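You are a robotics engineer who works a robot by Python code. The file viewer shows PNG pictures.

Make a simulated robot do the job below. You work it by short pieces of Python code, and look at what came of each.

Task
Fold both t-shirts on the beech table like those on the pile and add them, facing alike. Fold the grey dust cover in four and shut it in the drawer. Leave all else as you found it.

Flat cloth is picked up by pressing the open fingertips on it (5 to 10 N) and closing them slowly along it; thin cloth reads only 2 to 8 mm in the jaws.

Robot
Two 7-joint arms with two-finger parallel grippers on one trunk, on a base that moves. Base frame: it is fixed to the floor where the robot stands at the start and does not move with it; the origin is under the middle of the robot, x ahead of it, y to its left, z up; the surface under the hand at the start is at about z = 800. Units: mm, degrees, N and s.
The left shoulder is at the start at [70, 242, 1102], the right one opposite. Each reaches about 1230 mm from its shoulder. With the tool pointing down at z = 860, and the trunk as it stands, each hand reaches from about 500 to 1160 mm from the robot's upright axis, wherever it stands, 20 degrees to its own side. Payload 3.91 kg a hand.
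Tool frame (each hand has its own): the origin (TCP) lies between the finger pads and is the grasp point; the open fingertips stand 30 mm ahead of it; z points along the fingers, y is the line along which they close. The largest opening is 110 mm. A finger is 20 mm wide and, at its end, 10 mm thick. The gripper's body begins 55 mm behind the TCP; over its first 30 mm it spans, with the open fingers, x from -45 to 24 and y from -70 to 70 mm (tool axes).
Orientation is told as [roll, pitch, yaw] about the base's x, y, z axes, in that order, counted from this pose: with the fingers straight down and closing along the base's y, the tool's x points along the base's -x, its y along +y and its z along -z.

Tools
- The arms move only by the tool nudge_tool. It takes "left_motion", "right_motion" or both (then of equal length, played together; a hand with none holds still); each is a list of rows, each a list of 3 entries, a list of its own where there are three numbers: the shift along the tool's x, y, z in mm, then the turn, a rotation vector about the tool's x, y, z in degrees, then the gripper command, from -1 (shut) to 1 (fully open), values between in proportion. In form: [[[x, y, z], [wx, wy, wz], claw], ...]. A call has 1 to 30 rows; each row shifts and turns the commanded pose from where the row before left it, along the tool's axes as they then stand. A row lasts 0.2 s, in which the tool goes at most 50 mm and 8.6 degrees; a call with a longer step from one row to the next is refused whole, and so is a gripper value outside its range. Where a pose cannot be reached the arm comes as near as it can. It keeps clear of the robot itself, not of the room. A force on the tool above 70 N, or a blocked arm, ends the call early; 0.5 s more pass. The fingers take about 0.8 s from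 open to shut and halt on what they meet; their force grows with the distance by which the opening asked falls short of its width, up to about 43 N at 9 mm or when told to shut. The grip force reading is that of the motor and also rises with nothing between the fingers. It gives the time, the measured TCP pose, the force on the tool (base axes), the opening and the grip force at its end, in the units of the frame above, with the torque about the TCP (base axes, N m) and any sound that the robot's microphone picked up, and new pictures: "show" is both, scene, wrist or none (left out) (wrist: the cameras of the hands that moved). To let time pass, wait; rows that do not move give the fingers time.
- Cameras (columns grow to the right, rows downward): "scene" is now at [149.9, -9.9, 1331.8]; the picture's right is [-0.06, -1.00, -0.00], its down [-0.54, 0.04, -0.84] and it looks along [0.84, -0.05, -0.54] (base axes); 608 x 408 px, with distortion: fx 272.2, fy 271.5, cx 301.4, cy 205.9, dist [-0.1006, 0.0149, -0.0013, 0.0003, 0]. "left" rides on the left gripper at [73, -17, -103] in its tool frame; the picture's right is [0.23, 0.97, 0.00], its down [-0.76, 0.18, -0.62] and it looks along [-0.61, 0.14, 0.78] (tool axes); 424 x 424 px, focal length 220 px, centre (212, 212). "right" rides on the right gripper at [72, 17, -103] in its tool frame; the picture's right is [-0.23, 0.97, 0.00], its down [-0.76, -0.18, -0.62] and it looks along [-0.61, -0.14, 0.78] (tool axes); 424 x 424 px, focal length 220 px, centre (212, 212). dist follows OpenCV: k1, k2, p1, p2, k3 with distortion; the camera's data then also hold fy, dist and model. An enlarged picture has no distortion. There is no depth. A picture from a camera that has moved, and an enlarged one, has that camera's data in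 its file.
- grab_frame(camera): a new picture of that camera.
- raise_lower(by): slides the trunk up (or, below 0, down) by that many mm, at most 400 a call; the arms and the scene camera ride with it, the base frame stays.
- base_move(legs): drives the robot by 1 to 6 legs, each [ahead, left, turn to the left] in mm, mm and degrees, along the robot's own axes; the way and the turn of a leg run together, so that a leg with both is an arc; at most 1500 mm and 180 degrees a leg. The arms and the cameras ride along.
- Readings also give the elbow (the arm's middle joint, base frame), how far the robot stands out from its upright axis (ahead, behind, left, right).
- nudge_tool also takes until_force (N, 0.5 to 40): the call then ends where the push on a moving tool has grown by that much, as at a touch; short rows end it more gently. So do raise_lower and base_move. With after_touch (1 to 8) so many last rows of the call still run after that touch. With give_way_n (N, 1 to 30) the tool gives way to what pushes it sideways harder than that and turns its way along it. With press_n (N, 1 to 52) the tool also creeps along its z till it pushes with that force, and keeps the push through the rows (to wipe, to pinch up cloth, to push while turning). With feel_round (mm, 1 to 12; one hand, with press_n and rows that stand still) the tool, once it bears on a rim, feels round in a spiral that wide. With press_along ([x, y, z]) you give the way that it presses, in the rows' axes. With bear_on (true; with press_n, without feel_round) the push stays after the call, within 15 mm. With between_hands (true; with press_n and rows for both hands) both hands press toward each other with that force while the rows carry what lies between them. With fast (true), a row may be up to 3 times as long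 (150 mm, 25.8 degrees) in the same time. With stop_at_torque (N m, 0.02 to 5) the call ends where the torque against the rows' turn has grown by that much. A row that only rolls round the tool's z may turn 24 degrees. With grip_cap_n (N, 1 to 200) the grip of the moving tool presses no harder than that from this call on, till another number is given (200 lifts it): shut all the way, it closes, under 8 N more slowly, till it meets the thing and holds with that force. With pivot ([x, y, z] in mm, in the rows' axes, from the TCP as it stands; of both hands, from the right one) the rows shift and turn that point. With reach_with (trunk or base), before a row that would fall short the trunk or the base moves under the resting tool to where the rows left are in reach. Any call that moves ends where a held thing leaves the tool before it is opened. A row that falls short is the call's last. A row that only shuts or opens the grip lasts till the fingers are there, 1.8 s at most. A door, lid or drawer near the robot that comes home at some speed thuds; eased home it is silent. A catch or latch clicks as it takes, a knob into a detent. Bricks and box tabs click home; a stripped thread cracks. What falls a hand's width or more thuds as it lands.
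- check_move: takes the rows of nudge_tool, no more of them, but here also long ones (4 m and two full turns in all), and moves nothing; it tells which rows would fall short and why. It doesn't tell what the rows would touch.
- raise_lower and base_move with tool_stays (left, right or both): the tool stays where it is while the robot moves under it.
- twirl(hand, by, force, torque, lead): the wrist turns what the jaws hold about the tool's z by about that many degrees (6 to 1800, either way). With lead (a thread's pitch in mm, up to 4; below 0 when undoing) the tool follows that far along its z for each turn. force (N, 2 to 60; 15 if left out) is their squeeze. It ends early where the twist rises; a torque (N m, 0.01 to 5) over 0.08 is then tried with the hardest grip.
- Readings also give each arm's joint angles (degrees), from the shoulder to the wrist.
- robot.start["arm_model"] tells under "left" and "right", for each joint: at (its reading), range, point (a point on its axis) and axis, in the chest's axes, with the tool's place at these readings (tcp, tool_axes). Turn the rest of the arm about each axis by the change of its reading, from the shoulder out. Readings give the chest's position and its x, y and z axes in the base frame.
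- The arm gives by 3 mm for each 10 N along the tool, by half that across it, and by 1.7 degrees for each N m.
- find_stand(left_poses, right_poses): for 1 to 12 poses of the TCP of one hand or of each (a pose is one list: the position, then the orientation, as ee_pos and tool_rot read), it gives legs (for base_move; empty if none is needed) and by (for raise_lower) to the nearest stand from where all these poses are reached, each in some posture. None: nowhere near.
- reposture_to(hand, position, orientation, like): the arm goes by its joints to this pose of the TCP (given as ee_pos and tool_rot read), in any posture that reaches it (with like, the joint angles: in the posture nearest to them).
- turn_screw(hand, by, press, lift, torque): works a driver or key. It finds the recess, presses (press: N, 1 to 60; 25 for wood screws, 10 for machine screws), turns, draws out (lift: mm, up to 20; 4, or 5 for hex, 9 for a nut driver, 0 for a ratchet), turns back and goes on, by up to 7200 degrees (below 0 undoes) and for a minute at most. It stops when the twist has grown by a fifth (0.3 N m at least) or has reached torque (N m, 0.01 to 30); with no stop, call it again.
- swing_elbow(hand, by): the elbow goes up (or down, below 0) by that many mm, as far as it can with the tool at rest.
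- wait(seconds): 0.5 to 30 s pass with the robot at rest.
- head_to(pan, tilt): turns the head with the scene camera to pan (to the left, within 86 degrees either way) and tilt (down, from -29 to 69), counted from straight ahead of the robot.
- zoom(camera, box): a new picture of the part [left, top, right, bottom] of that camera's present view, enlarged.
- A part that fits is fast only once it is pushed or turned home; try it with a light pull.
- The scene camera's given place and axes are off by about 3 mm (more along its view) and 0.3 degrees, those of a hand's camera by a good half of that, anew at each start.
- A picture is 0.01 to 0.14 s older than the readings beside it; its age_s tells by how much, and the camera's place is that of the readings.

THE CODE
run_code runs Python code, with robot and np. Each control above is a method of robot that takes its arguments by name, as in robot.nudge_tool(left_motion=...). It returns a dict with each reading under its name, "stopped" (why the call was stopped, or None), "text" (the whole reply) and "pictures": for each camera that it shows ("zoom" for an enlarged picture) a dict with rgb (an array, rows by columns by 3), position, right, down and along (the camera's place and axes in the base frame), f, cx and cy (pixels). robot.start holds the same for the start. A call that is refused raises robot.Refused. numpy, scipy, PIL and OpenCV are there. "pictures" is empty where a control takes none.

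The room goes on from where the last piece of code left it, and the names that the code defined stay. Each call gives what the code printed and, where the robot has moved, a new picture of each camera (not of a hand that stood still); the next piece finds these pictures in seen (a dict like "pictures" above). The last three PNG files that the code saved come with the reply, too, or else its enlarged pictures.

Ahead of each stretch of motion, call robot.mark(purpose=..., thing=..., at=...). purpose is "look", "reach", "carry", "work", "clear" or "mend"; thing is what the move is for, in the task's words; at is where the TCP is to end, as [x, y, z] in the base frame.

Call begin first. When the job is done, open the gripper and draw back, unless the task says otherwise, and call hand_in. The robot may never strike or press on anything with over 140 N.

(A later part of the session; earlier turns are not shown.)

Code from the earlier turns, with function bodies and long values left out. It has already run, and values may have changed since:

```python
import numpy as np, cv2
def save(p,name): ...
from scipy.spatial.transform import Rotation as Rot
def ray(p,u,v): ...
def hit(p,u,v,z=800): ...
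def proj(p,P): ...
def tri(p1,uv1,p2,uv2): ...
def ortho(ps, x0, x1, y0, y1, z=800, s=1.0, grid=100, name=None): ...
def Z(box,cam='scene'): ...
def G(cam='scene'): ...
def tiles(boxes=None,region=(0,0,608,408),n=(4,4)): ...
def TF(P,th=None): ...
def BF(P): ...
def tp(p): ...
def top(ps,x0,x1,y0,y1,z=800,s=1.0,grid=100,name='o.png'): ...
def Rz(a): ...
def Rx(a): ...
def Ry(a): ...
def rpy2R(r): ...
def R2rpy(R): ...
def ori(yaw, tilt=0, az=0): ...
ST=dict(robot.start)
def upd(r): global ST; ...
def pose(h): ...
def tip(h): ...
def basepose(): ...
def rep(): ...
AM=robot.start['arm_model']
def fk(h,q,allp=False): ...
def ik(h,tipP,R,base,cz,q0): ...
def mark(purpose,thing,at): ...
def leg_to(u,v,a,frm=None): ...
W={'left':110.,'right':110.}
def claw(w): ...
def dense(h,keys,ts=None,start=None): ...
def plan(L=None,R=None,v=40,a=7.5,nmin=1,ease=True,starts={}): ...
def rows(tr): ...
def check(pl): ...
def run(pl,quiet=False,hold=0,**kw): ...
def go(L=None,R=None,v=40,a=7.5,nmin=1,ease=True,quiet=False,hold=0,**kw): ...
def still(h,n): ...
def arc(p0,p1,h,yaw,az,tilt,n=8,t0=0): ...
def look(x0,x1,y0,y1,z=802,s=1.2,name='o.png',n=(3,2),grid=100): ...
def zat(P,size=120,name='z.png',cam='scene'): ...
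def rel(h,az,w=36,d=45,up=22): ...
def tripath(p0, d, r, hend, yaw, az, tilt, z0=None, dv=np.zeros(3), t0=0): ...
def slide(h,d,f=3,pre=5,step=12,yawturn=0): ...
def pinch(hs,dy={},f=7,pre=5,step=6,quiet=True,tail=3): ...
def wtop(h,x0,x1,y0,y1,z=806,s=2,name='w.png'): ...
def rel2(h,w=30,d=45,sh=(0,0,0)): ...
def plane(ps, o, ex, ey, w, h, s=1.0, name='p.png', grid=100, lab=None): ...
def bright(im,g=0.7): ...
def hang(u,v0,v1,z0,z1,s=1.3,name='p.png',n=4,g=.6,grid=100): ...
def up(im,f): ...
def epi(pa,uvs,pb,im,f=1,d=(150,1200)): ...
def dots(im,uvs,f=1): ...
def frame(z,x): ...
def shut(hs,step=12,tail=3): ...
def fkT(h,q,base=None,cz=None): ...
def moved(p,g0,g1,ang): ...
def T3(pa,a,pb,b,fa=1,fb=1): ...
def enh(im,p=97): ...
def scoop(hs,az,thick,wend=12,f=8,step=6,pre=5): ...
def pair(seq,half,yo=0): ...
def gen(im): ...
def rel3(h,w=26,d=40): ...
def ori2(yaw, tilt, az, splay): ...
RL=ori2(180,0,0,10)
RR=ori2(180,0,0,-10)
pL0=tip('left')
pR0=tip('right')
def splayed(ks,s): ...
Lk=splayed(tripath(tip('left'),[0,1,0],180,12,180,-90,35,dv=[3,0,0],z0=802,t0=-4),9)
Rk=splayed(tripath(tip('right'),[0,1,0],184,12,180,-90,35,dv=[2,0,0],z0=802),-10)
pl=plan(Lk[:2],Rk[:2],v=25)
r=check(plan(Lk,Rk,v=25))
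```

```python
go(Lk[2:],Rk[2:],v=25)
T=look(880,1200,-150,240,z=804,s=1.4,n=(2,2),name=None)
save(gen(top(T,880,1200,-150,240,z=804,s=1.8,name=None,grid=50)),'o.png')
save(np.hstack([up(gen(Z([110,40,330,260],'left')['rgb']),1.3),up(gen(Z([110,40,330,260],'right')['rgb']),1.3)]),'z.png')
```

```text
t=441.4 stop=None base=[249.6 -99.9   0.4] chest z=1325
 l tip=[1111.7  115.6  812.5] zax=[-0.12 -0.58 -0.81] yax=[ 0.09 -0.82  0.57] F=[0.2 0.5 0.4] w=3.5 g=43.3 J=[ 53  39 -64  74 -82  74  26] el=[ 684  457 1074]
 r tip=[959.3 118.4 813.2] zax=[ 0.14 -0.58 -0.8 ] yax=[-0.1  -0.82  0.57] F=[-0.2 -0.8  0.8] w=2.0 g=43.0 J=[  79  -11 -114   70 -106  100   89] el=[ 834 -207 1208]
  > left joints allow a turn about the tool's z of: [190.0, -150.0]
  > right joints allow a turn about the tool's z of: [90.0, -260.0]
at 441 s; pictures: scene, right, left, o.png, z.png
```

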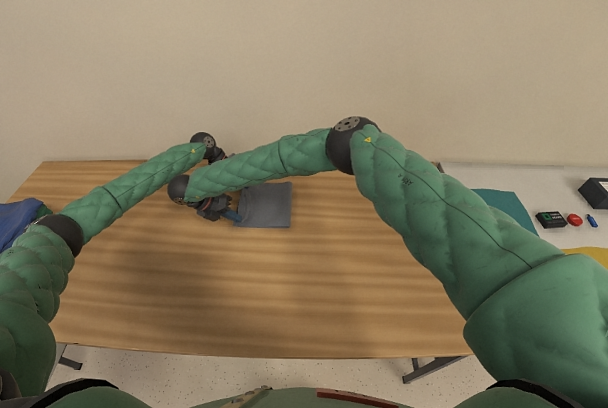

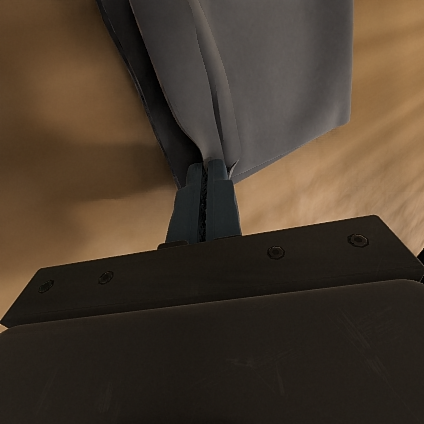

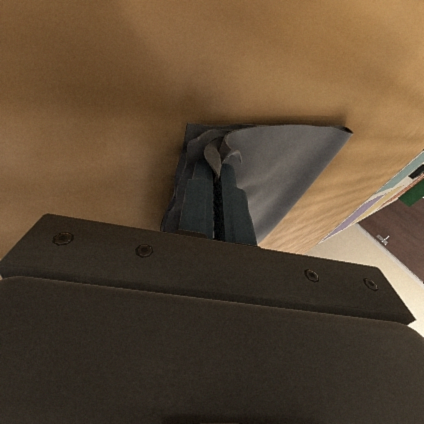

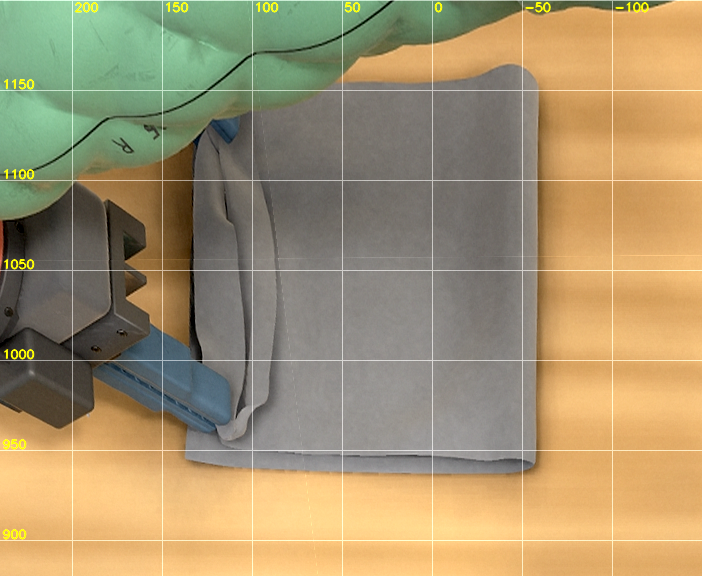

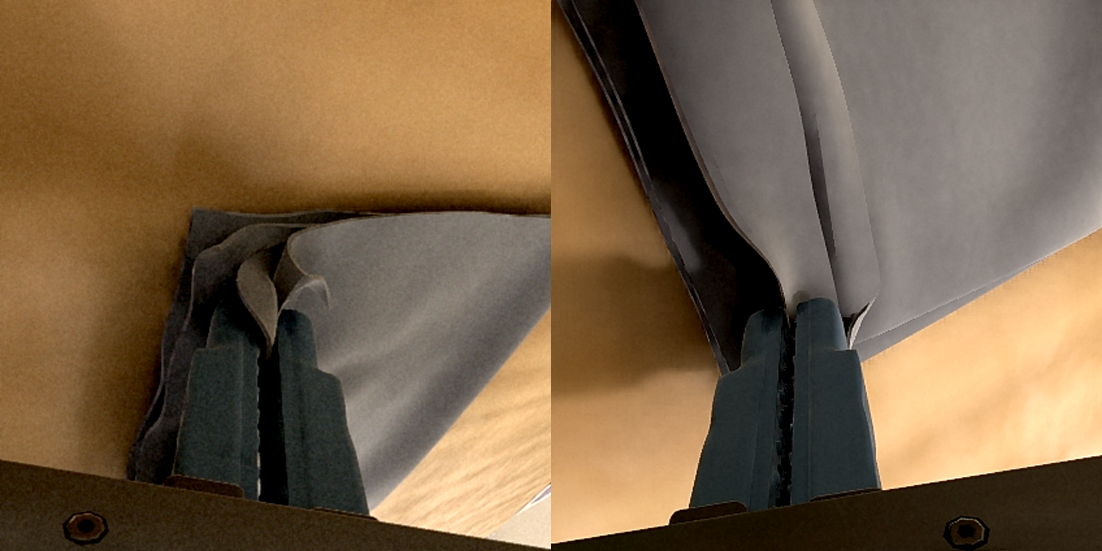

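```python
mark('clear','grey dust cover',[1115,-45,900])
def rel4(h,sh):
    p=tip(h)+np.array(sh,float);R=pose(h)[1];y=R[:,1]*np.sign(R[2,1]);p1=p+y*12
    return [(p,R,0),(p1,R,30),(p1-R[:,2]*40+[0,8,0],R,30)]
RL=ori2(180,7,90,9);RR=ori2(180,7,90,-10)
Lk=rel4('left',(-2,-3,0))+[((1115,70,890),ori2(180,8,-90,9),38),((1118,-42,862),RL,38)]
Rk=rel4('right',(-4,-3,0))+[((957,70,890),ori2(180,8,-90,-10),38),((960,-42,862),RR,38)]
pl=plan(Lk,Rk,v=35);r=check(pl)
if 'every row' in r['text']:
    run(pl)
    T=look(880,1200,-150,240,z=804,s=1.4,n=(2,2),name=None)
    save(gen(top(T,880,1200,-150,240,z=804,s=1.8,name=None,grid=50)),'o.png')
    save(np.hstack([gen(top([G('left')],900,1180,-100,160,z=805,s=2,name=None,grid=50)),gen(top([G('right')],900,1180,-100,160,z=805,s=2,name=None,grid=50))]),'o2.png')
```

```text
rows 11 every row is in reach
t=444.6 stop=None base=[249.5 -99.9   0.3] chest z=1324
 l tip=[1118.6  -41.7  862.9] zax=[-0.16  0.12 -0.98] yax=[-0.02 -0.99 -0.12] F=[0.5 0.3 0. ] w=36.5 g=0.0 J=[  70   21  -83   73 -106   95   51] el=[ 807  301 1149]
 r tip=[959.3 -43.5 861.9] zax=[ 0.17  0.12 -0.98] yax=[ 0.02 -0.99 -0.12] F=[-0.5 -0.1  0.4] w=38.0 g=0.1 J=[  79   26 -104  105 -115   67   86] el=[ 814 -543 1221]
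  > left joints allow a turn about the tool's z of: [220.0, -130.0]
  > right joints allow a turn about the tool's z of: [130.0, -270.0]
at 445 s; pictures: scene, right, left, o.png, o2.png
```

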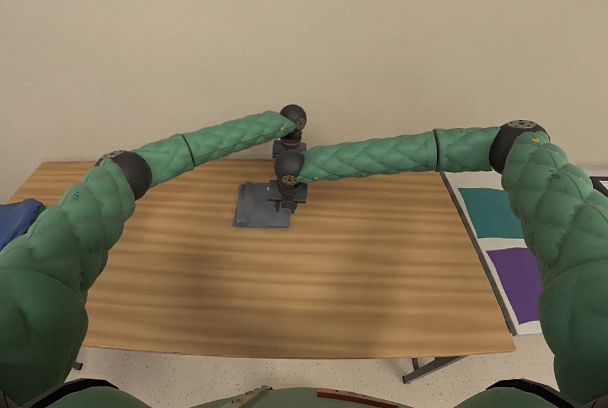

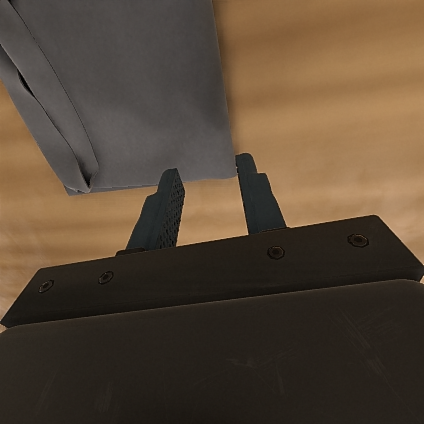

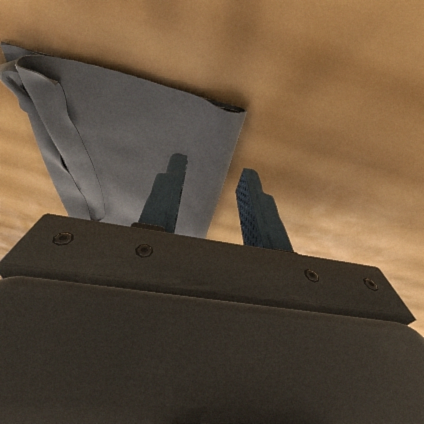

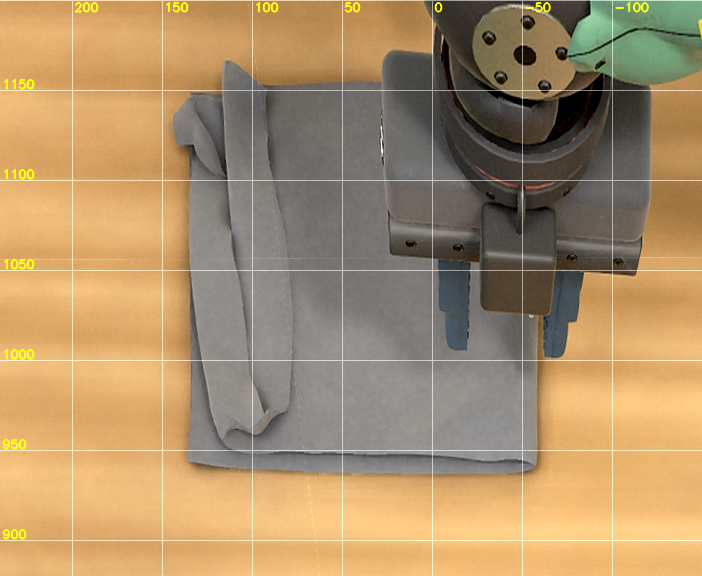

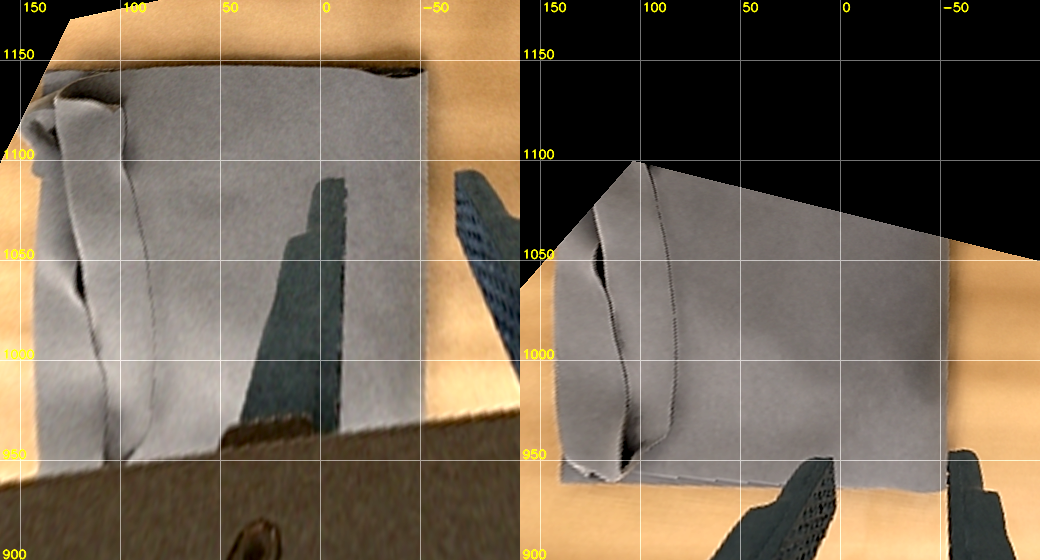

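```python
mark('reach','grey dust cover, crease',[1124,-40,834])
go([((1120,-44,811),RL,38)],[((962,-44,811),RR,38)],v=25,quiet=True)
scoop(['left','right'],90,5.8,f=8,pre=6,step=5)
if ST['stopped']:
    upd(robot.nudge_tool(left_motion=[[[0,0,0],[0,0,0],-1]]*3,right_motion=[[[0,0,0],[0,0,0],-1]]*3));W['left']=W['right']=0.;rep()
save(np.hstack([up(gen(Z([140,80,290,230],'left')['rgb']),1.3),up(gen(Z([140,80,290,230],'right')['rgb']),1.3)]),'z.png')
```

```text
pressed {'left': (array([1119.2,  -42.8,  804.6]), [1.7, -0.8, 7.7]), 'right': (array([963.8, -42.5, 803.8]), [-1.5, -0.2, 9.0])}
t=454.7 stop=None base=[249.6 -99.9   0.3] chest z=1324
 l tip=[1118.8  -31.6  805.2] zax=[-0.16  0.27 -0.95] yax=[-0.02 -0.96 -0.27] F=[-1.1 -2.6  9. ] w=8.6 g=43.4 J=[  69   17  -88   67 -110   96   52] el=[ 811  269 1134]
 r tip=[963.6 -29.9 804.2] zax=[ 0.17  0.26 -0.95] yax=[ 0.01 -0.97 -0.26] F=[ 0.4 -3.1  6.6] w=8.5 g=7.4 J=[  73   26 -103  102 -119   57   84] el=[ 798 -549 1171]
  > left joints allow a turn about the tool's z of: [220.0, -140.0]
  > right joints allow a turn about the tool's z of: [140.0, -280.0]
at 455 s; pictures: scene, right, left, z.png
```

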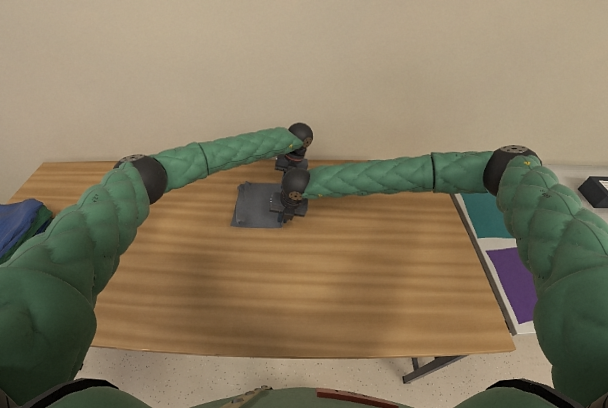

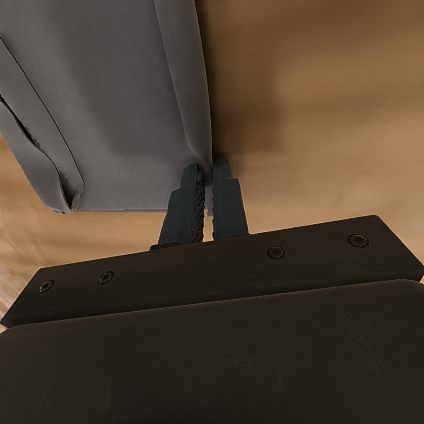

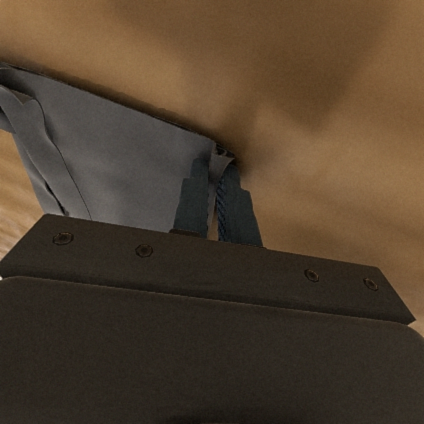

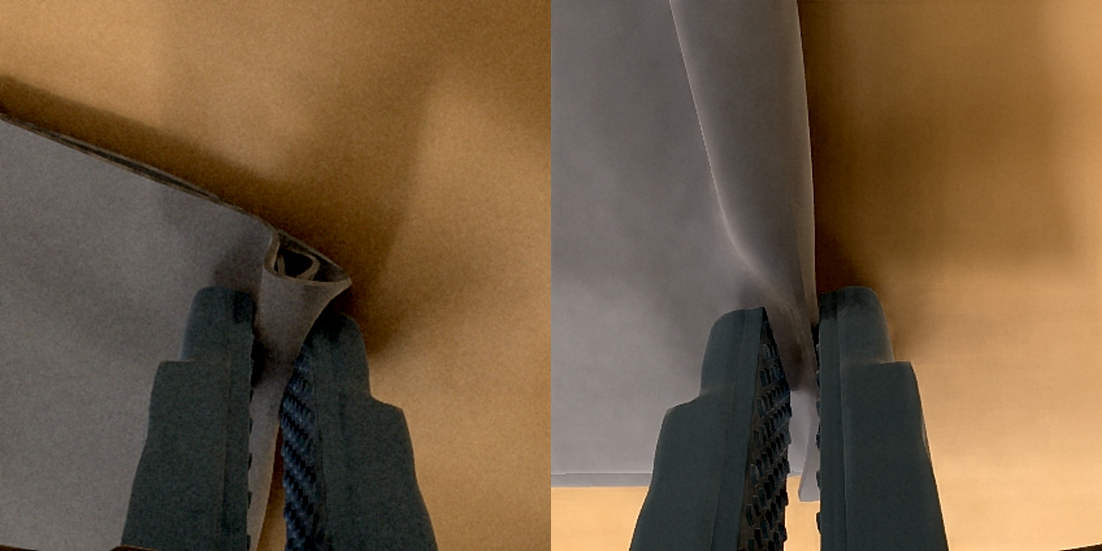

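```python
def pair2(seq,half,sp=9.5):
    Lk=[];Rk=[]
    for c,psi,t in seq:
        e=np.array([np.cos(np.radians(psi)),np.sin(np.radians(psi)),0]);R=ori(psi+180,t,psi-90);ax=np.array([-e[1],e[0],0])
        Lk.append((np.array(c,float)+half*e,Rot.from_rotvec(ax*np.radians(sp)).as_matrix()@R));Rk.append((np.array(c,float)-half*e,Rot.from_rotvec(-ax*np.radians(sp)).as_matrix()@R))
    return Lk,Rk
half=np.linalg.norm(tip('left')-tip('right'))/2;print(half)
seq=[((1041,0,860),0,-13),((1041,95,1000),0,-6),((1020,70,1060),20,-3),((975,0,1080),45,0),((930,-60,1080),70,0),((900,-100,1080),90,0)]
pl=plan(*pair2(seq,half),v=32);r=check(pl)
if 'every row' in r['text']:
    mark('carry','grey dust cover',[900,-22,1110]);run(pl)
    save(up(gen(zat([900,-100,980],130,None)['rgb']),1.3),'z.png')
    upd(robot.head_to(pan=80,tilt=50))
```

```text
77.56638656479684
rows 21 every row is in reach
t=459.3 stop=None base=[249.6 -99.9   0.4] chest z=1324
 l tip=[ 899.4  -20.7 1076.4] zax=[ 0.   -0.17 -0.99] yax=[1. 0. 0.] F=[ 0.5 -0.7 -0.6] w=5.0 g=28.4 J=[ 70  42 -69 121 -98  94 165] el=[ 724  477 1188]
 r tip=[ 899.8 -176.9 1076.5] zax=[ 0.    0.17 -0.99] yax=[ 1. -0.  0.] F=[-0.4  1.3  0.4] w=3.7 g=43.2 J=[ 92  44 -95 121 -89  77 -13] el=[ 738 -690 1335]
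  > left joints allow a turn about the tool's z of: [330.0, -10.0]
  > right joints allow a turn about the tool's z of: [180.0, -150.0]
at 462 s; pictures: scene, right, left, z.png
```

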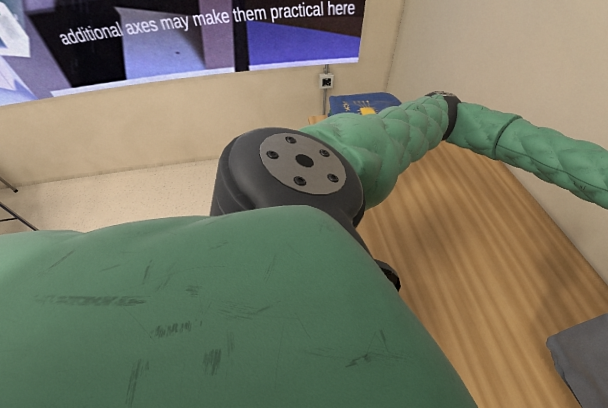

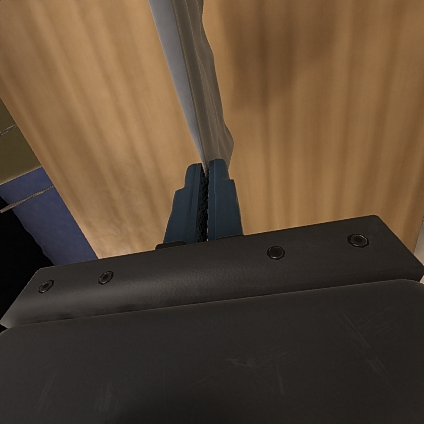

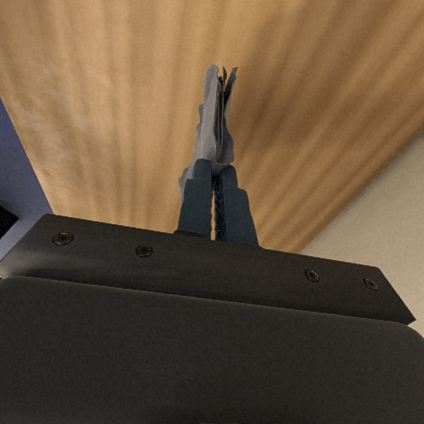

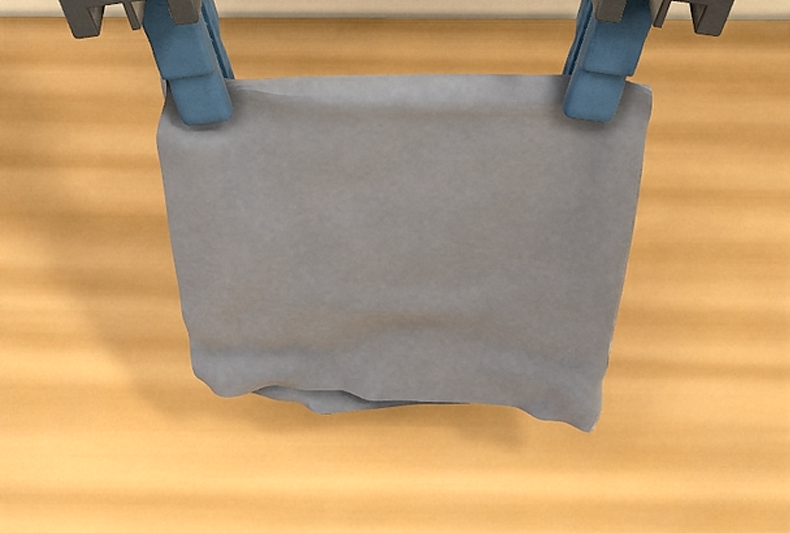

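```python
rep()
print(basepose())
```

```text
t=461.9 stop=None base=[249.6 -99.9   0.3] chest z=1324
 l tip=[ 900.   -20.6 1076.7] zax=[ 0.   -0.17 -0.99] yax=[ 1. -0.  0.] F=[ 0.5 -0.8 -0.3] w=5.0 g=28.7 J=[ 70  42 -69 120 -98  94 165] el=[ 724  477 1188]
 r tip=[ 900.  -176.7 1077.1] zax=[ 0.    0.16 -0.99] yax=[ 1. -0.  0.] F=[-0.2  1.2  0.5] w=3.7 g=43.2 J=[ 92  44 -95 121 -89  77 -13] el=[ 738 -690 1335]
(np.float64(249.5602735299348), np.float64(-99.88628472249894), 0.3000000000000007)
at 462 s; pictures: none, as the robot has not moved
```

```python
p=G(); save(up(p['rgb'],2) if False else p,'s.png')
print(ST['text'])
```

```text
time_s: 461.9
left_ee_pos: [877.4, -200.8, 1106.3]
left_tool_rot: [0.2, -9.6, -102.1]
left_ft_force: [0.3, -0.9, -0.3]
left_wrist_torque: [-0.08, 0.09, 0.0]
left_gripper_width: 5.0
left_grip_force: 28.7
left_joint angles: [69.6, 41.5, -69.0, 120.5, -97.8, 94.2, 164.9]
left_elbow: [807.0, 317.0, 1188.0]
right_ee_pos: [843.1, -363.3, 1106.7]
right_tool_rot: [0.1, 9.4, -102.0]
right_ft_force: [0.0, 1.2, 0.5]
right_wrist_torque: [0.02, -0.07, -0.08]
right_gripper_width: 3.7
right_grip_force: 43.2
right_joint angles: [91.9, 43.9, -95.0, 120.7, -89.2, 76.8, -13.2]
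right_elbow: [580.0, -827.0, 1335.0]
trunk travel left (down, up): [-770.0, 170.0]
robot x, y, heading: [223.6, -149.2, -11.6]
stands out: [710.0, 270.0, 660.0, 670.0]
chest position: [237.2, -152.6, 1324.1]
chest axes: [[0.9794, -0.2019, -0.0097], [0.2019, 0.9794, 0.0001], [0.0095, -0.002, 1.0]]
head pan, tilt: [80.1, 50.0]
at 462 s; pictures: s.png
```

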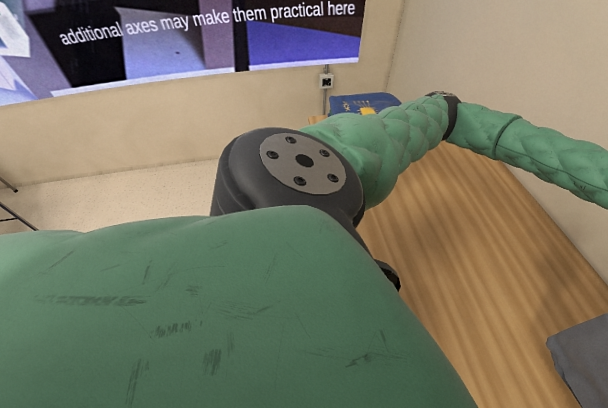

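```python
q=tp(p)
for px in [(16,190),(36,228),(0,228),(120,176),(213,162),(213,214),(100,222)]:
    print(px,np.round(hit(q,*px,0)))
Z1=Z([0,140,200,274]);save(Z1,'z.png')
# reach for lay-down
qL=np.array(ST['left_joint angles']);qR=np.array(ST['right_joint angles'])
for bu in [-130,-200,-260]:
  for cz in [1324,1200,1100,1000]:
    out=[]
    q0={'left':qL.copy(),'right':qR.copy()}
    for c,t in [((bu+650,830,1080-(1324-cz) if cz>1200 else 950),0),((490,830,880),0),((420,830,790),0),((330,830,705),0)]:
        Lk,Rk=pair2([(c,90,t)],half)
        s=''
        for h,k in [('left',Lk),('right',Rk)]:
            qq,e,el=ik(h,k[0][0],k[0][1],(bu,830,0),cz,q0[h]);q0[h]=qq
            s+=' %s e=%.0f J=%s'%(h[0],e,np.round(qq).astype(int))
        out.append(s)
    print(bu,cz);print('\n'.join(out))
```

```text
(16, 190) [-1930.  1861.     0.]
(36, 228) [-1506.  1375.     0.]
(0, 228) [-1844.  1427.     0.]
(120, 176) [-948. 1843.    0.]
(213, 162) [-139. 1862.    0.]
(213, 214) [-115. 1276.    0.]
(100, 222) [-974. 1347.    0.]
-130 1324
 l e=0 J=[ 69  41 -69 119 -98  94 165] r e=0 J=[ 91  44 -95 119 -89  77 -15]
 l e=0 J=[  57   42  -78  117 -113   83  162] r e=0 J=[  78   42 -103  117 -105   66  -13]
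 l e=0 J=[  50   43  -83  120 -123   77  165] r e=0 J=[  71   42 -107  120 -117   62   -6]
 l e=0 J=[  40   44  -86  121 -135   74  169] r e=0 J=[  61   42 -111  122 -131   61    1]
-130 1200
 l e=0 J=[ 69  41 -70 119 -98  94 164] r e=0 J=[ 91  44 -95 119 -89  76 -15]
 l e=0 J=[  64   42  -73  122 -104   90  165] r e=0 J=[ 86  44 -99 122 -96  72 -12]
 l e=0 J=[  56   44  -78  127 -114   85  169] r e=0 J=[  79   45 -103  127 -108   69   -5]
 l e=0 J=[  38   44  -72  132 -129   88  169] r e=0 J=[  70   45 -108  132 -123   67    3]
-130 1100
 l e=0 J=[ 76  40 -66 119 -90  99 167] r e=0 J=[ 97  44 -91 119 -81  82 -15]
 l e=0 J=[ 70  42 -68 123 -95  96 168] r e=0 J=[ 93  45 -94 123 -87  78 -12]
 l e=0 J=[  50   40  -59  130 -109  102  169] r e=0 J=[ 86  46 -99 131 -98  73  -5]
 l e=0 J=[  34   40  -57  138 -123  103  169] r e=0 J=[  78   46 -104  138 -113   72    4]
-130 1000
 l e=0 J=[ 83  38 -62 116 -83 105 169] r e=0 J=[103  43 -87 116 -73  87 -16]
 l e=0 J=[ 92  44 -82 122 -81  88 169] r e=0 J=[ 99  45 -89 122 -79  83 -12]
 l e=0 J=[ 130   33 -135  132  -72   46  169] r e=0 J=[ 93  47 -93 132 -88  78  -5]
 l e=43 J=[ 130   26 -144  137  -74   33  169] r e=3 J=[  85   47  -98  141 -101   76    4]
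-200 1324
 l e=0 J=[ 69  41 -69 119 -98  94 165] r e=0 J=[ 91  44 -95 119 -89  77 -15]
 l e=0 J=[  59   39  -77  108 -110   82  156] r e=0 J=[  79   40 -102  108 -101   66  -20]
 l e=0 J=[  52   41  -81  112 -119   77  160] r e=0 J=[  72   40 -106  112 -111   61  -13]
 l e=0 J=[  44   42  -85  115 -129   72  164] r e=0 J=[  64   40 -109  115 -124   58   -6]
-200 1200
 l e=0 J=[ 69  41 -70 119 -98  94 164] r e=0 J=[ 91  44 -95 119 -89  76 -15]
 l e=0 J=[  66   40  -72  113 -103   90  159] r e=0 J=[ 86  42 -98 113 -93  72 -19]
 l e=0 J=[  59   42  -77  119 -111   85  163] r e=0 J=[  80   43 -102  119 -103   68  -12]
 l e=0 J=[  51   44  -81  124 -121   80  168] r e=0 J=[  73   44 -107  125 -116   65   -4]
-200 1100
 l e=0 J=[ 76  40 -66 119 -90  99 167] r e=0 J=[ 97  44 -91 119 -81  82 -15]
 l e=0 J=[ 72  39 -69 114 -96  96 161] r e=0 J=[ 92  42 -94 114 -86  78 -19]
 l e=0 J=[  65   42  -72  122 -103   91  166] r e=0 J=[ 87  44 -98 122 -95  73 -12]
 l e=0 J=[  50   43  -70  130 -115   92  169] r e=0 J=[  80   46 -103  130 -108   70   -3]
-200 1000
 l e=0 J=[ 83  38 -62 116 -83 105 169] r e=0 J=[103  43 -87 116 -73  87 -16]
 l e=0 J=[ 78  38 -65 113 -89 101 163] r e=0 J=[ 98  42 -90 113 -79  84 -19]
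 l e=0 J=[ 71  42 -68 123 -95  96 168] r e=0 J=[ 93  45 -93 123 -86  78 -12]
 l e=0 J=[  44   36  -50  133 -111  110  169] r e=0 J=[ 87  47 -98 133 -98  75  -3]
-260 1324
 l e=0 J=[ 69  41 -69 119 -98  94 165] r e=0 J=[ 91  44 -95 119 -89  77 -15]
 l e=0 J=[  61   36  -77  100 -109   82  151] r e=0 J=[  79   37 -101  100  -97   66  -26]
 l e=0 J=[  54   38  -80  104 -116   76  154] r e=0 J=[  73   38 -105  104 -106   61  -20]
 l e=0 J=[  47   40  -84  108 -125   71  159] r e=0 J=[  66   39 -108  109 -118   57  -12]
-260 1200
 l e=0 J=[ 69  41 -70 119 -98  94 164] r e=0 J=[ 91  44 -95 119 -89  76 -15]
 l e=0 J=[  67   37  -72  104 -102   90  154] r e=0 J=[ 86  39 -97 104 -91  73 -25]
 l e=0 J=[  60   40  -76  111 -109   84  158] r e=0 J=[  81   41 -101  111  -99   68  -19]
 l e=0 J=[  53   42  -80  118 -118   80  163] r e=0 J=[  74   42 -105  118 -111   64  -10]
-260 1100
 l e=0 J=[ 76  40 -66 119 -90  99 167] r e=0 J=[ 97  44 -91 119 -81  82 -15]
 l e=0 J=[ 73  37 -69 105 -96  95 156] r e=0 J=[ 92  39 -94 106 -85  79 -25]
 l e=0 J=[  66   40  -72  114 -102   90  160] r e=0 J=[ 87  42 -97 114 -93  73 -18]
 l e=0 J=[  59   43  -77  123 -111   86  166] r e=0 J=[  80   44 -102  123 -104   69   -9]
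-260 1000
 l e=0 J=[ 83  38 -62 116 -83 105 169] r e=0 J=[103  43 -87 116 -73  87 -16]
 l e=0 J=[ 79  35 -66 104 -90 101 157] r e=0 J=[ 98  39 -90 105 -79  85 -25]
 l e=0 J=[ 73  40 -69 115 -95  96 163] r e=0 J=[ 93  43 -93 115 -85  79 -18]
 l e=0 J=[  65   43  -72  126 -102   91  169] r e=0 J=[ 87  45 -97 126 -95  74  -9]
at 462 s; pictures: z.png
```

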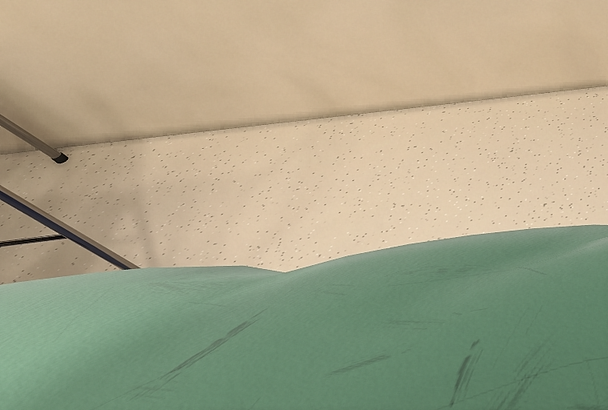

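```python
mark('carry','grey dust cover',(450,830,1106))
r=upd(robot.head_to(pan=0,tilt=55))
l1=leg_to(-90,300,0); l2=leg_to(-195,830,0,frm=(-90,300,0))
print(l1,l2)
r=upd(robot.base_move(legs=[l1,l2]));rep()
```

```text
[-338.51259791447984, 400.7743378469269, -0.3000000000000007] [-105.0, 530.0, 0.0]
t=470.1 stop=None base=[-1.925e+02  8.339e+02 -4.000e-01] chest z=1324
 l tip=[ 455.5  902.4 1076.7] zax=[ 0.   -0.17 -0.99] yax=[ 1.   -0.01  0.  ] F=[ 0.5 -0.7 -0.2] w=5.0 g=28.9 J=[ 70  41 -69 120 -98  94 165] el=[ 285 1402 1188]
 r tip=[ 453.7  746.2 1076.6] zax=[ 0.    0.17 -0.99] yax=[ 1.   -0.01 -0.  ] F=[-0.1  1.5  0.4] w=3.7 g=42.6 J=[ 92  44 -95 121 -89  77 -13] el=[ 286  236 1335]
at 470 s; pictures: scene, right, left
```

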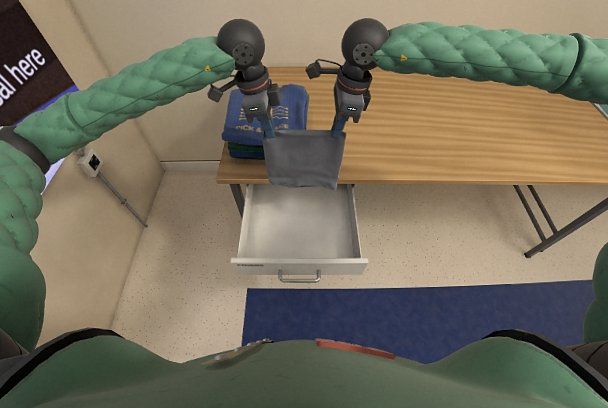

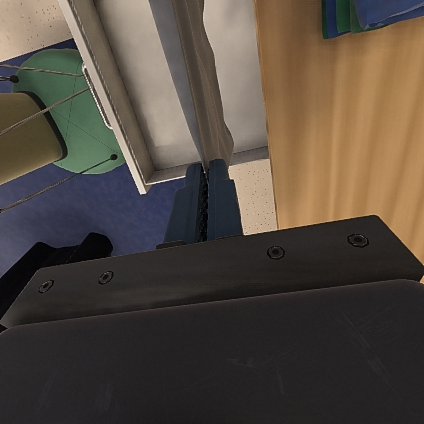

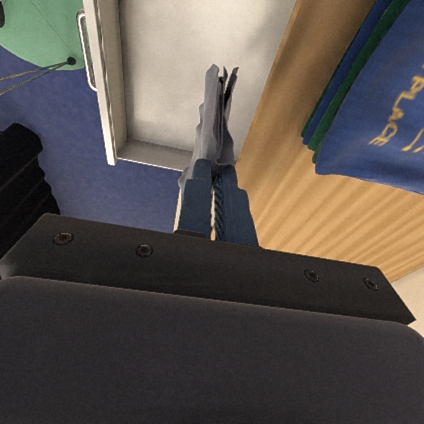

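```python
S6=tp(G());WL6=tp(G('left'));WR6=tp(G('right'))
ZD=tp(Z([215,160,385,294]));save(ZD,'zd.png')
ZC=tp(Z([240,105,370,205]));save(ZC,'zc.png')
print(ZD['rgb'].shape)
```

```text
(410, 608, 3)
at 471 s; pictures: zd.png, zc.png
```

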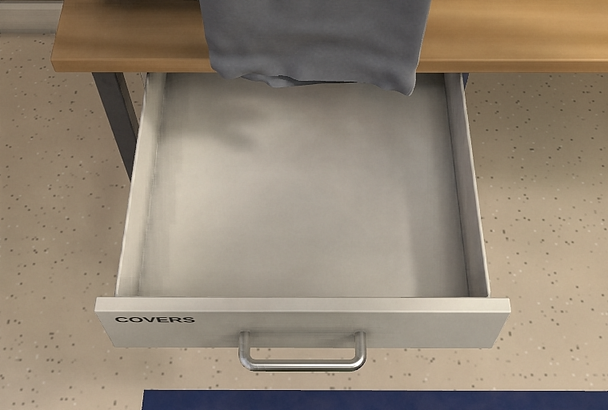

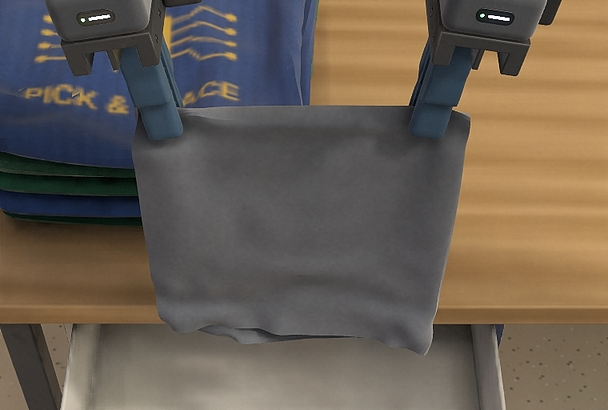

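```python
ZL=tp(Z([50,0,230,180],'left'));save(ZL,'zl.png')
ZR=tp(Z([60,40,290,270],'right'));save(ZR,'zr.png')
print(ZL['rgb'].shape,ZR['rgb'].shape)
print(np.round(WL6['position']),np.round(WR6['position']),np.round(S6['position']))
```

```text
(424, 424, 3) (424, 424, 3)
[ 440.  999. 1196.] [ 469.  797. 1220.] [ -58.  829. 1522.]
at 471 s; pictures: zl.png, zr.png
```

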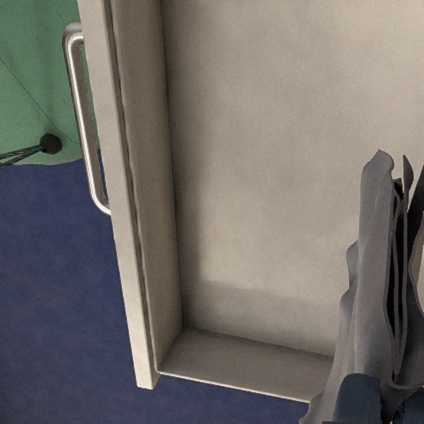

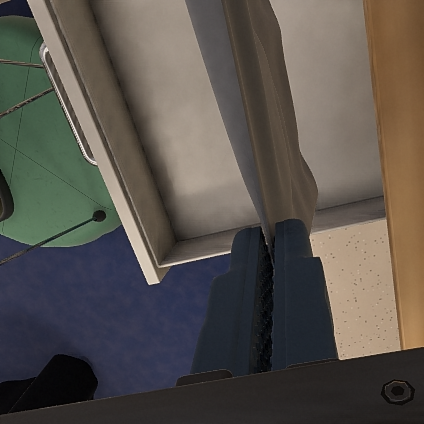

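```python
def t3(name,a,b,c=None):
    s=name+': LR %s %.1f'%(np.round(tri(ZL,a,ZR,b)[0]),tri(ZL,a,ZR,b)[1])
    if c is not None:
        s+=' | LS %s %.1f | RS %s %.1f'%(np.round(tri(ZL,a,ZD,c)[0]),tri(ZL,a,ZD,c)[1],np.round(tri(ZR,b,ZD,c)[0]),tri(ZR,b,ZD,c)[1])
    print(s)
t3('front top outer right',(137,386),(148,284),(510,312))
t3('front top inner right',(153,389),(159,283),(509,298))
t3('floor corner right',(184,325),(176,241))
t3('side top right',(160,371),(162,263),(487,296))
t3('handle right bend',(98,205),(88,158),(360,365))
t3('handle left bend',(68,33),(43,48),(247,365))
for n,px,z in [('fl',(96,311),765),('fr',(510,312),765),('bl',(111,346),670),('br',(492,348),670),('tbl edge',(300,60),800),('tbl low',(130,72),775),('side l',(146,74),755),('side r',(465,74),755)]:
    print(n,np.round(hit(ZD,*px,z)))
print('table edge wrist',np.round(hit(ZR,385,150,800)),np.round(hit(ZR,375,150,775)))
```

```text
front top outer right: LR [247. 635. 767.] 5.0 | LS [251. 633. 767.] 6.4 | RS [249. 635. 776.] 5.0
front top inner right: LR [261. 633. 764.] 6.8 | LS [266. 631. 765.] 6.8 | RS [263. 634. 777.] 4.5
floor corner right: LR [267. 655. 673.] 7.6
side top right: LR [271. 655. 760.] 2.9 | LS [272. 651. 758.] 5.4 | RS [271. 653. 764.] 5.7
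handle right bend: LR [218. 786. 721.] 5.2 | LS [218. 779. 711.] 7.1 | RS [216. 781. 722.] 9.3
handle left bend: LR [217. 898. 713.] 2.3 | LS [218. 894. 712.] 7.6 | RS [218. 893. 719.] 6.7
fl [ 256. 1037.  765.]
fr [254. 630. 765.]
bl [ 256. 1041.  670.]
br [252. 630. 670.]
tbl edge [547. 836. 800.]
tbl low [ 551. 1037.  775.]
side l [ 564. 1023.  755.]
side r [562. 637. 755.]
table edge wrist [540. 728. 800.] [535. 726. 775.]
at 471 s; pictures: none, as the robot has not moved
```

```python
print(tri(ZL,(383,152),ZC,(163,325)), tri(ZL,(406,157),ZC,(190,331)))
for px in [(163,325),(250,343),(425,354),(300,107),(467,115)]:
    print(px,np.round(plane(ZC,*px,np.array([1,0,0]),455)) if False else np.round(np.array(ZC['position'])+ray(ZC,*px)*(461-ZC['position'][0])/ray(ZC,*px)[0]))
seqA=[((490,832,1000),90,0),((515,836,925),90,0),((520,836,880),90,0)]
Lk,Rk=pair2(seqA,half)
plA=plan([(a,b,0) for a,b in Lk],[(a,b,0) for a,b in Rk],v=30)
print(W)
r=check(plA)
```

```text
(array([447.48314483, 921.52824208, 897.64013565]), np.float64(3.844394699896335)) (array([463.25337172, 909.33126898, 866.77586965]), np.float64(14.309917822039564))
(163, 325) [461. 922. 882.]
(250, 343) [461. 857. 860.]
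(425, 354) [461. 721. 846.]
(300, 107) [ 461.  821. 1088.]
(467, 115) [ 461.  720. 1082.]
{'left': 0.0, 'right': 0.0}
rows 9 every row is in reach
at 471 s; pictures: scene
```

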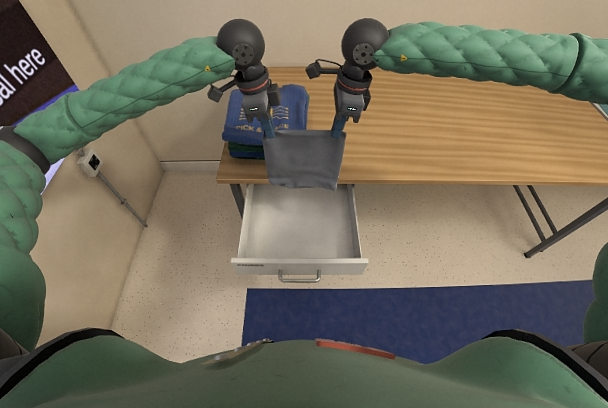

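```python
seqA=[((478,831,990),90,0),((508,836,930),90,0),((517,837,897),90,0)]
Lk,Rk=pair2(seqA,half)
plA=plan([(a,b,0) for a,b in Lk],[(a,b,0) for a,b in Rk],v=28)
r=check(plA)
if 'every row' in r['text']:
    mark('carry','grey dust cover',(517,837,927))
    r=run(plA)
    ZD2=tp(Z([215,150,385,284]));save(ZD2,'zd.png')
```

```text
rows 9 every row is in reach
t=473.5 stop=None base=[-1.924e+02  8.335e+02 -4.000e-01] chest z=1324
 l tip=[516.9 915.5 896.9] zax=[-0.   -0.17 -0.99] yax=[ 1. -0. -0.] F=[0.5 0.1 0. ] w=5.0 g=28.8 J=[  60   40  -75  108 -109   83  155] el=[ 263 1390 1117]
 r tip=[516.9 760.9 897.5] zax=[-0.    0.16 -0.99] yax=[ 1. -0. -0.] F=[-0.3 -0.1  0.5] w=3.7 g=42.9 J=[  81   38 -101  107  -99   68  -20] el=[ 313  280 1246]
  > left joints allow a turn about the tool's z of: [330.0, -20.0]
  > right joints allow a turn about the tool's z of: [190.0, -150.0]
at 474 s; pictures: scene, right, left, zd.png
```

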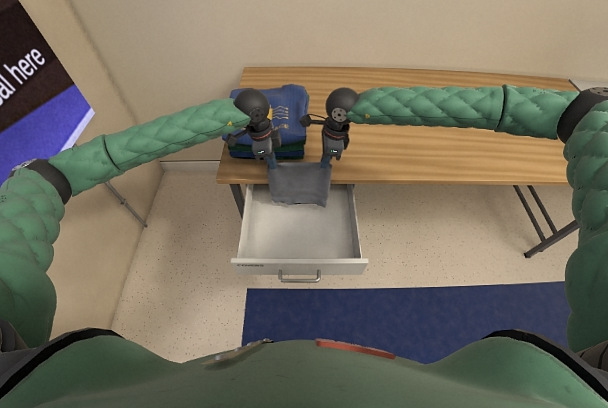

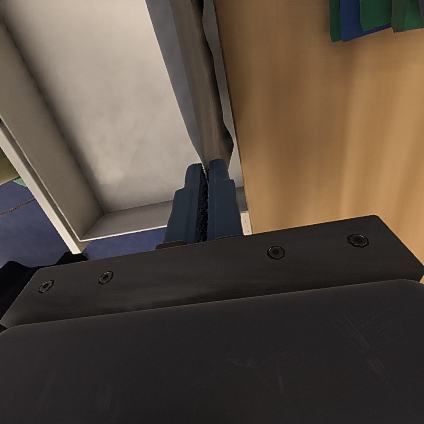

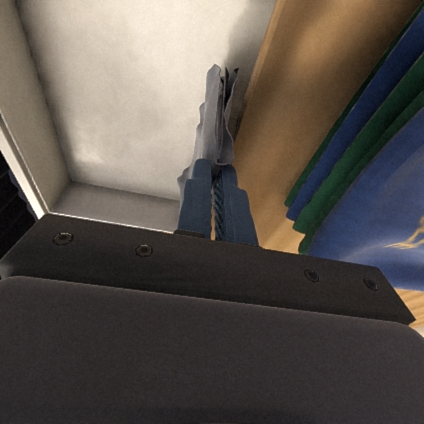

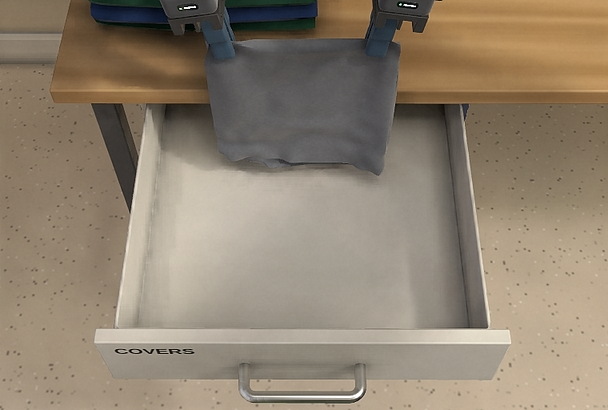

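```python
seqB=[((494,837,868),90,3),((440,837,812),90,6),((385,837,757),90,6),((352,837,720),90,4),((338,837,703),90,3)]
Lk,Rk=pair2(seqB,half)
plB=plan([(a,b,0) for a,b in Lk],[(a,b,0) for a,b in Rk],v=22)
r=check(plB)
if 'every row' in r['text']:
    mark('carry','grey dust cover',(337,837,733))
    r=run(plB)
    ZD2=tp(Z([215,150,385,284]));save(ZD2,'zd.png')
```

```text
rows 14 every row is in reach
t=477.5 stop=None base=[-1.924e+02  8.335e+02 -4.000e-01] chest z=1324
 l tip=[337.7 914.1 703.1] zax=[ 0.06 -0.17 -0.98] yax=[1.   0.02 0.06] F=[ 0.5 -0.4  0.1] w=5.0 g=28.6 J=[  44   44  -85  117 -134   71  167] el=[ 169 1417 1026]
 r tip=[338.7 758.3 701.8] zax=[ 0.06  0.17 -0.98] yax=[ 1.   -0.    0.06] F=[-0.1  0.9  0.9] w=3.7 g=42.8 J=[  65   40 -111  116 -130   59   -2] el=[ 265  267 1127]
  > left joints allow a turn about the tool's z of: [360.0, -50.0]
  > right joints allow a turn about the tool's z of: [230.0, -200.0]
at 478 s; pictures: scene, right, left, zd.png
```

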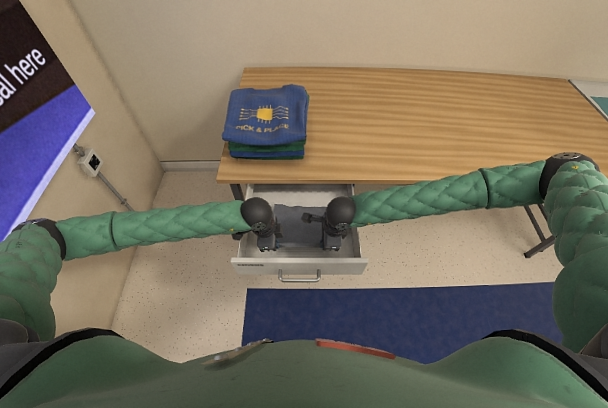

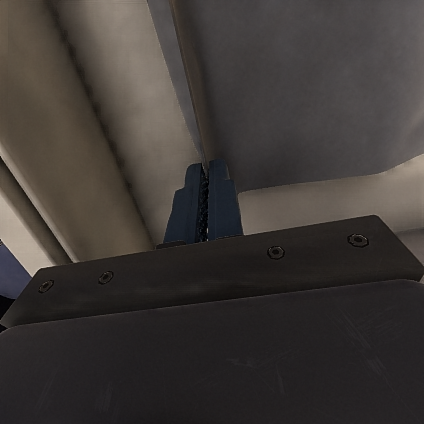

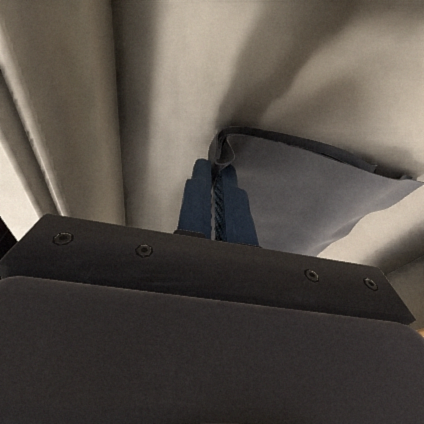

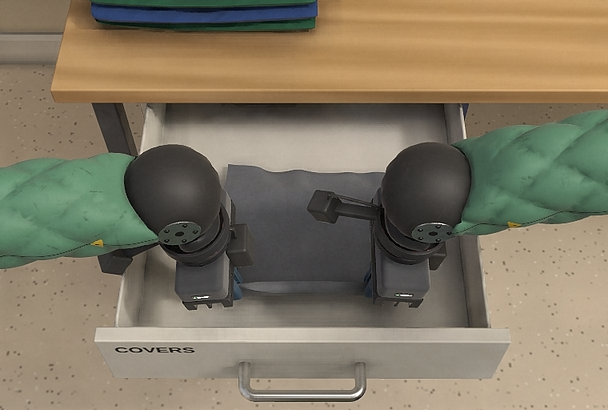

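```python
seqC=[((338,837,704),90,3),((326,837,713),90,3),((310,837,735),90,3),((300,837,775),90,4),((285,837,830),90,6)]
Lk,Rk=pair2(seqC,half)
ws=[34,36,36,36,36]
off=[0,0,3,15,45]
plC=plan([(a+np.array([0,o,0]),b,w) for (a,b),w,o in zip(Lk,ws,off)],[(a,b,w) for (a,b),w in zip(Rk,ws)],v=25)
for h in plC: print(np.round(plC[h][0]).astype(int).tolist(),np.round(plC[h][2]))
r=check(plC)
print('housing',np.round(hit(ZD2,467,125,670)),np.round(hit(ZD2,467,125,700)))
print(AM['right']['range'])
```

```text
[[338, 914, 703], [338, 914, 703], [333, 915, 707], [317, 916, 723], [307, 920, 744], [302, 926, 766], [297, 935, 787], [291, 945, 807], [287, 954, 823], [285, 960, 830]] [ 0. 14. 35. 36. 36. 36. 36. 36. 36. 36.]
[[339, 758, 702], [339, 759, 702], [333, 759, 707], [317, 759, 723], [307, 759, 744], [302, 759, 766], [297, 759, 787], [291, 759, 807], [287, 759, 823], [285, 759, 830]] [ 0. 14. 35. 36. 36. 36. 36. 36. 36. 36.]
rows 9 every row is in reach
housing [597. 617. 670.] [574. 625. 700.]
[[-66.0, 170.0], [-23.0, 147.0], [-147.0, 147.0], [2.0, 144.0], [-164.0, 164.0], [-115.0, 115.0], [-172.0, 172.0]]
at 478 s; pictures: scene
```

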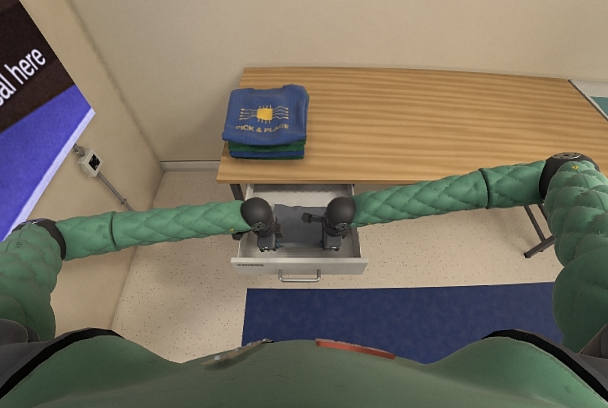

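```python
seqC=[((326,837,712),90,3),((313,837,735),90,3),((308,837,778),90,4),((290,837,835),90,8)]
Lk,Rk=pair2(seqC,half)
off=[0,2,12,50]
W['left']=W['right']=34.
plC=plan([(a+np.array([0,o,0]),b,34) for (a,b),o in zip(Lk,off)],[(a,b,34) for (a,b) in Rk],v=24)
rw={h:[[[0,0,0],[0,0,0],34/55-1]]+rows(t) for h,t in plC.items()}
mark('clear','grey dust cover',(286,837,865))
r=upd(robot.nudge_tool(left_motion=rw['left'],right_motion=rw['right']));rep()
ZD2=tp(Z([215,150,385,284]));save(ZD2,'zd.png')
```

```text
t=480.5 stop=None base=[-1.924e+02  8.334e+02 -4.000e-01] chest z=1324
 l tip=[291.  964.8 835.6] zax=[ 0.13 -0.16 -0.98] yax=[0.99 0.02 0.13] F=[0.4 0.5 0.1] w=34.0 g=0.1 J=[  47   54  -82  135 -133   78  171] el=[ 138 1485 1092]
 r tip=[290.5 760.5 835.7] zax=[ 0.14  0.16 -0.98] yax=[ 0.99 -0.02  0.14] F=[-0.1 -0.   0.5] w=33.7 g=0.1 J=[  71   43 -108  133 -132   70    8] el=[ 262  239 1176]
  > left joints allow a turn about the tool's z of: [360.0, -50.0]
  > right joints allow a turn about the tool's z of: [220.0, -210.0]
at 480 s; pictures: scene, right, left, zd.png
```

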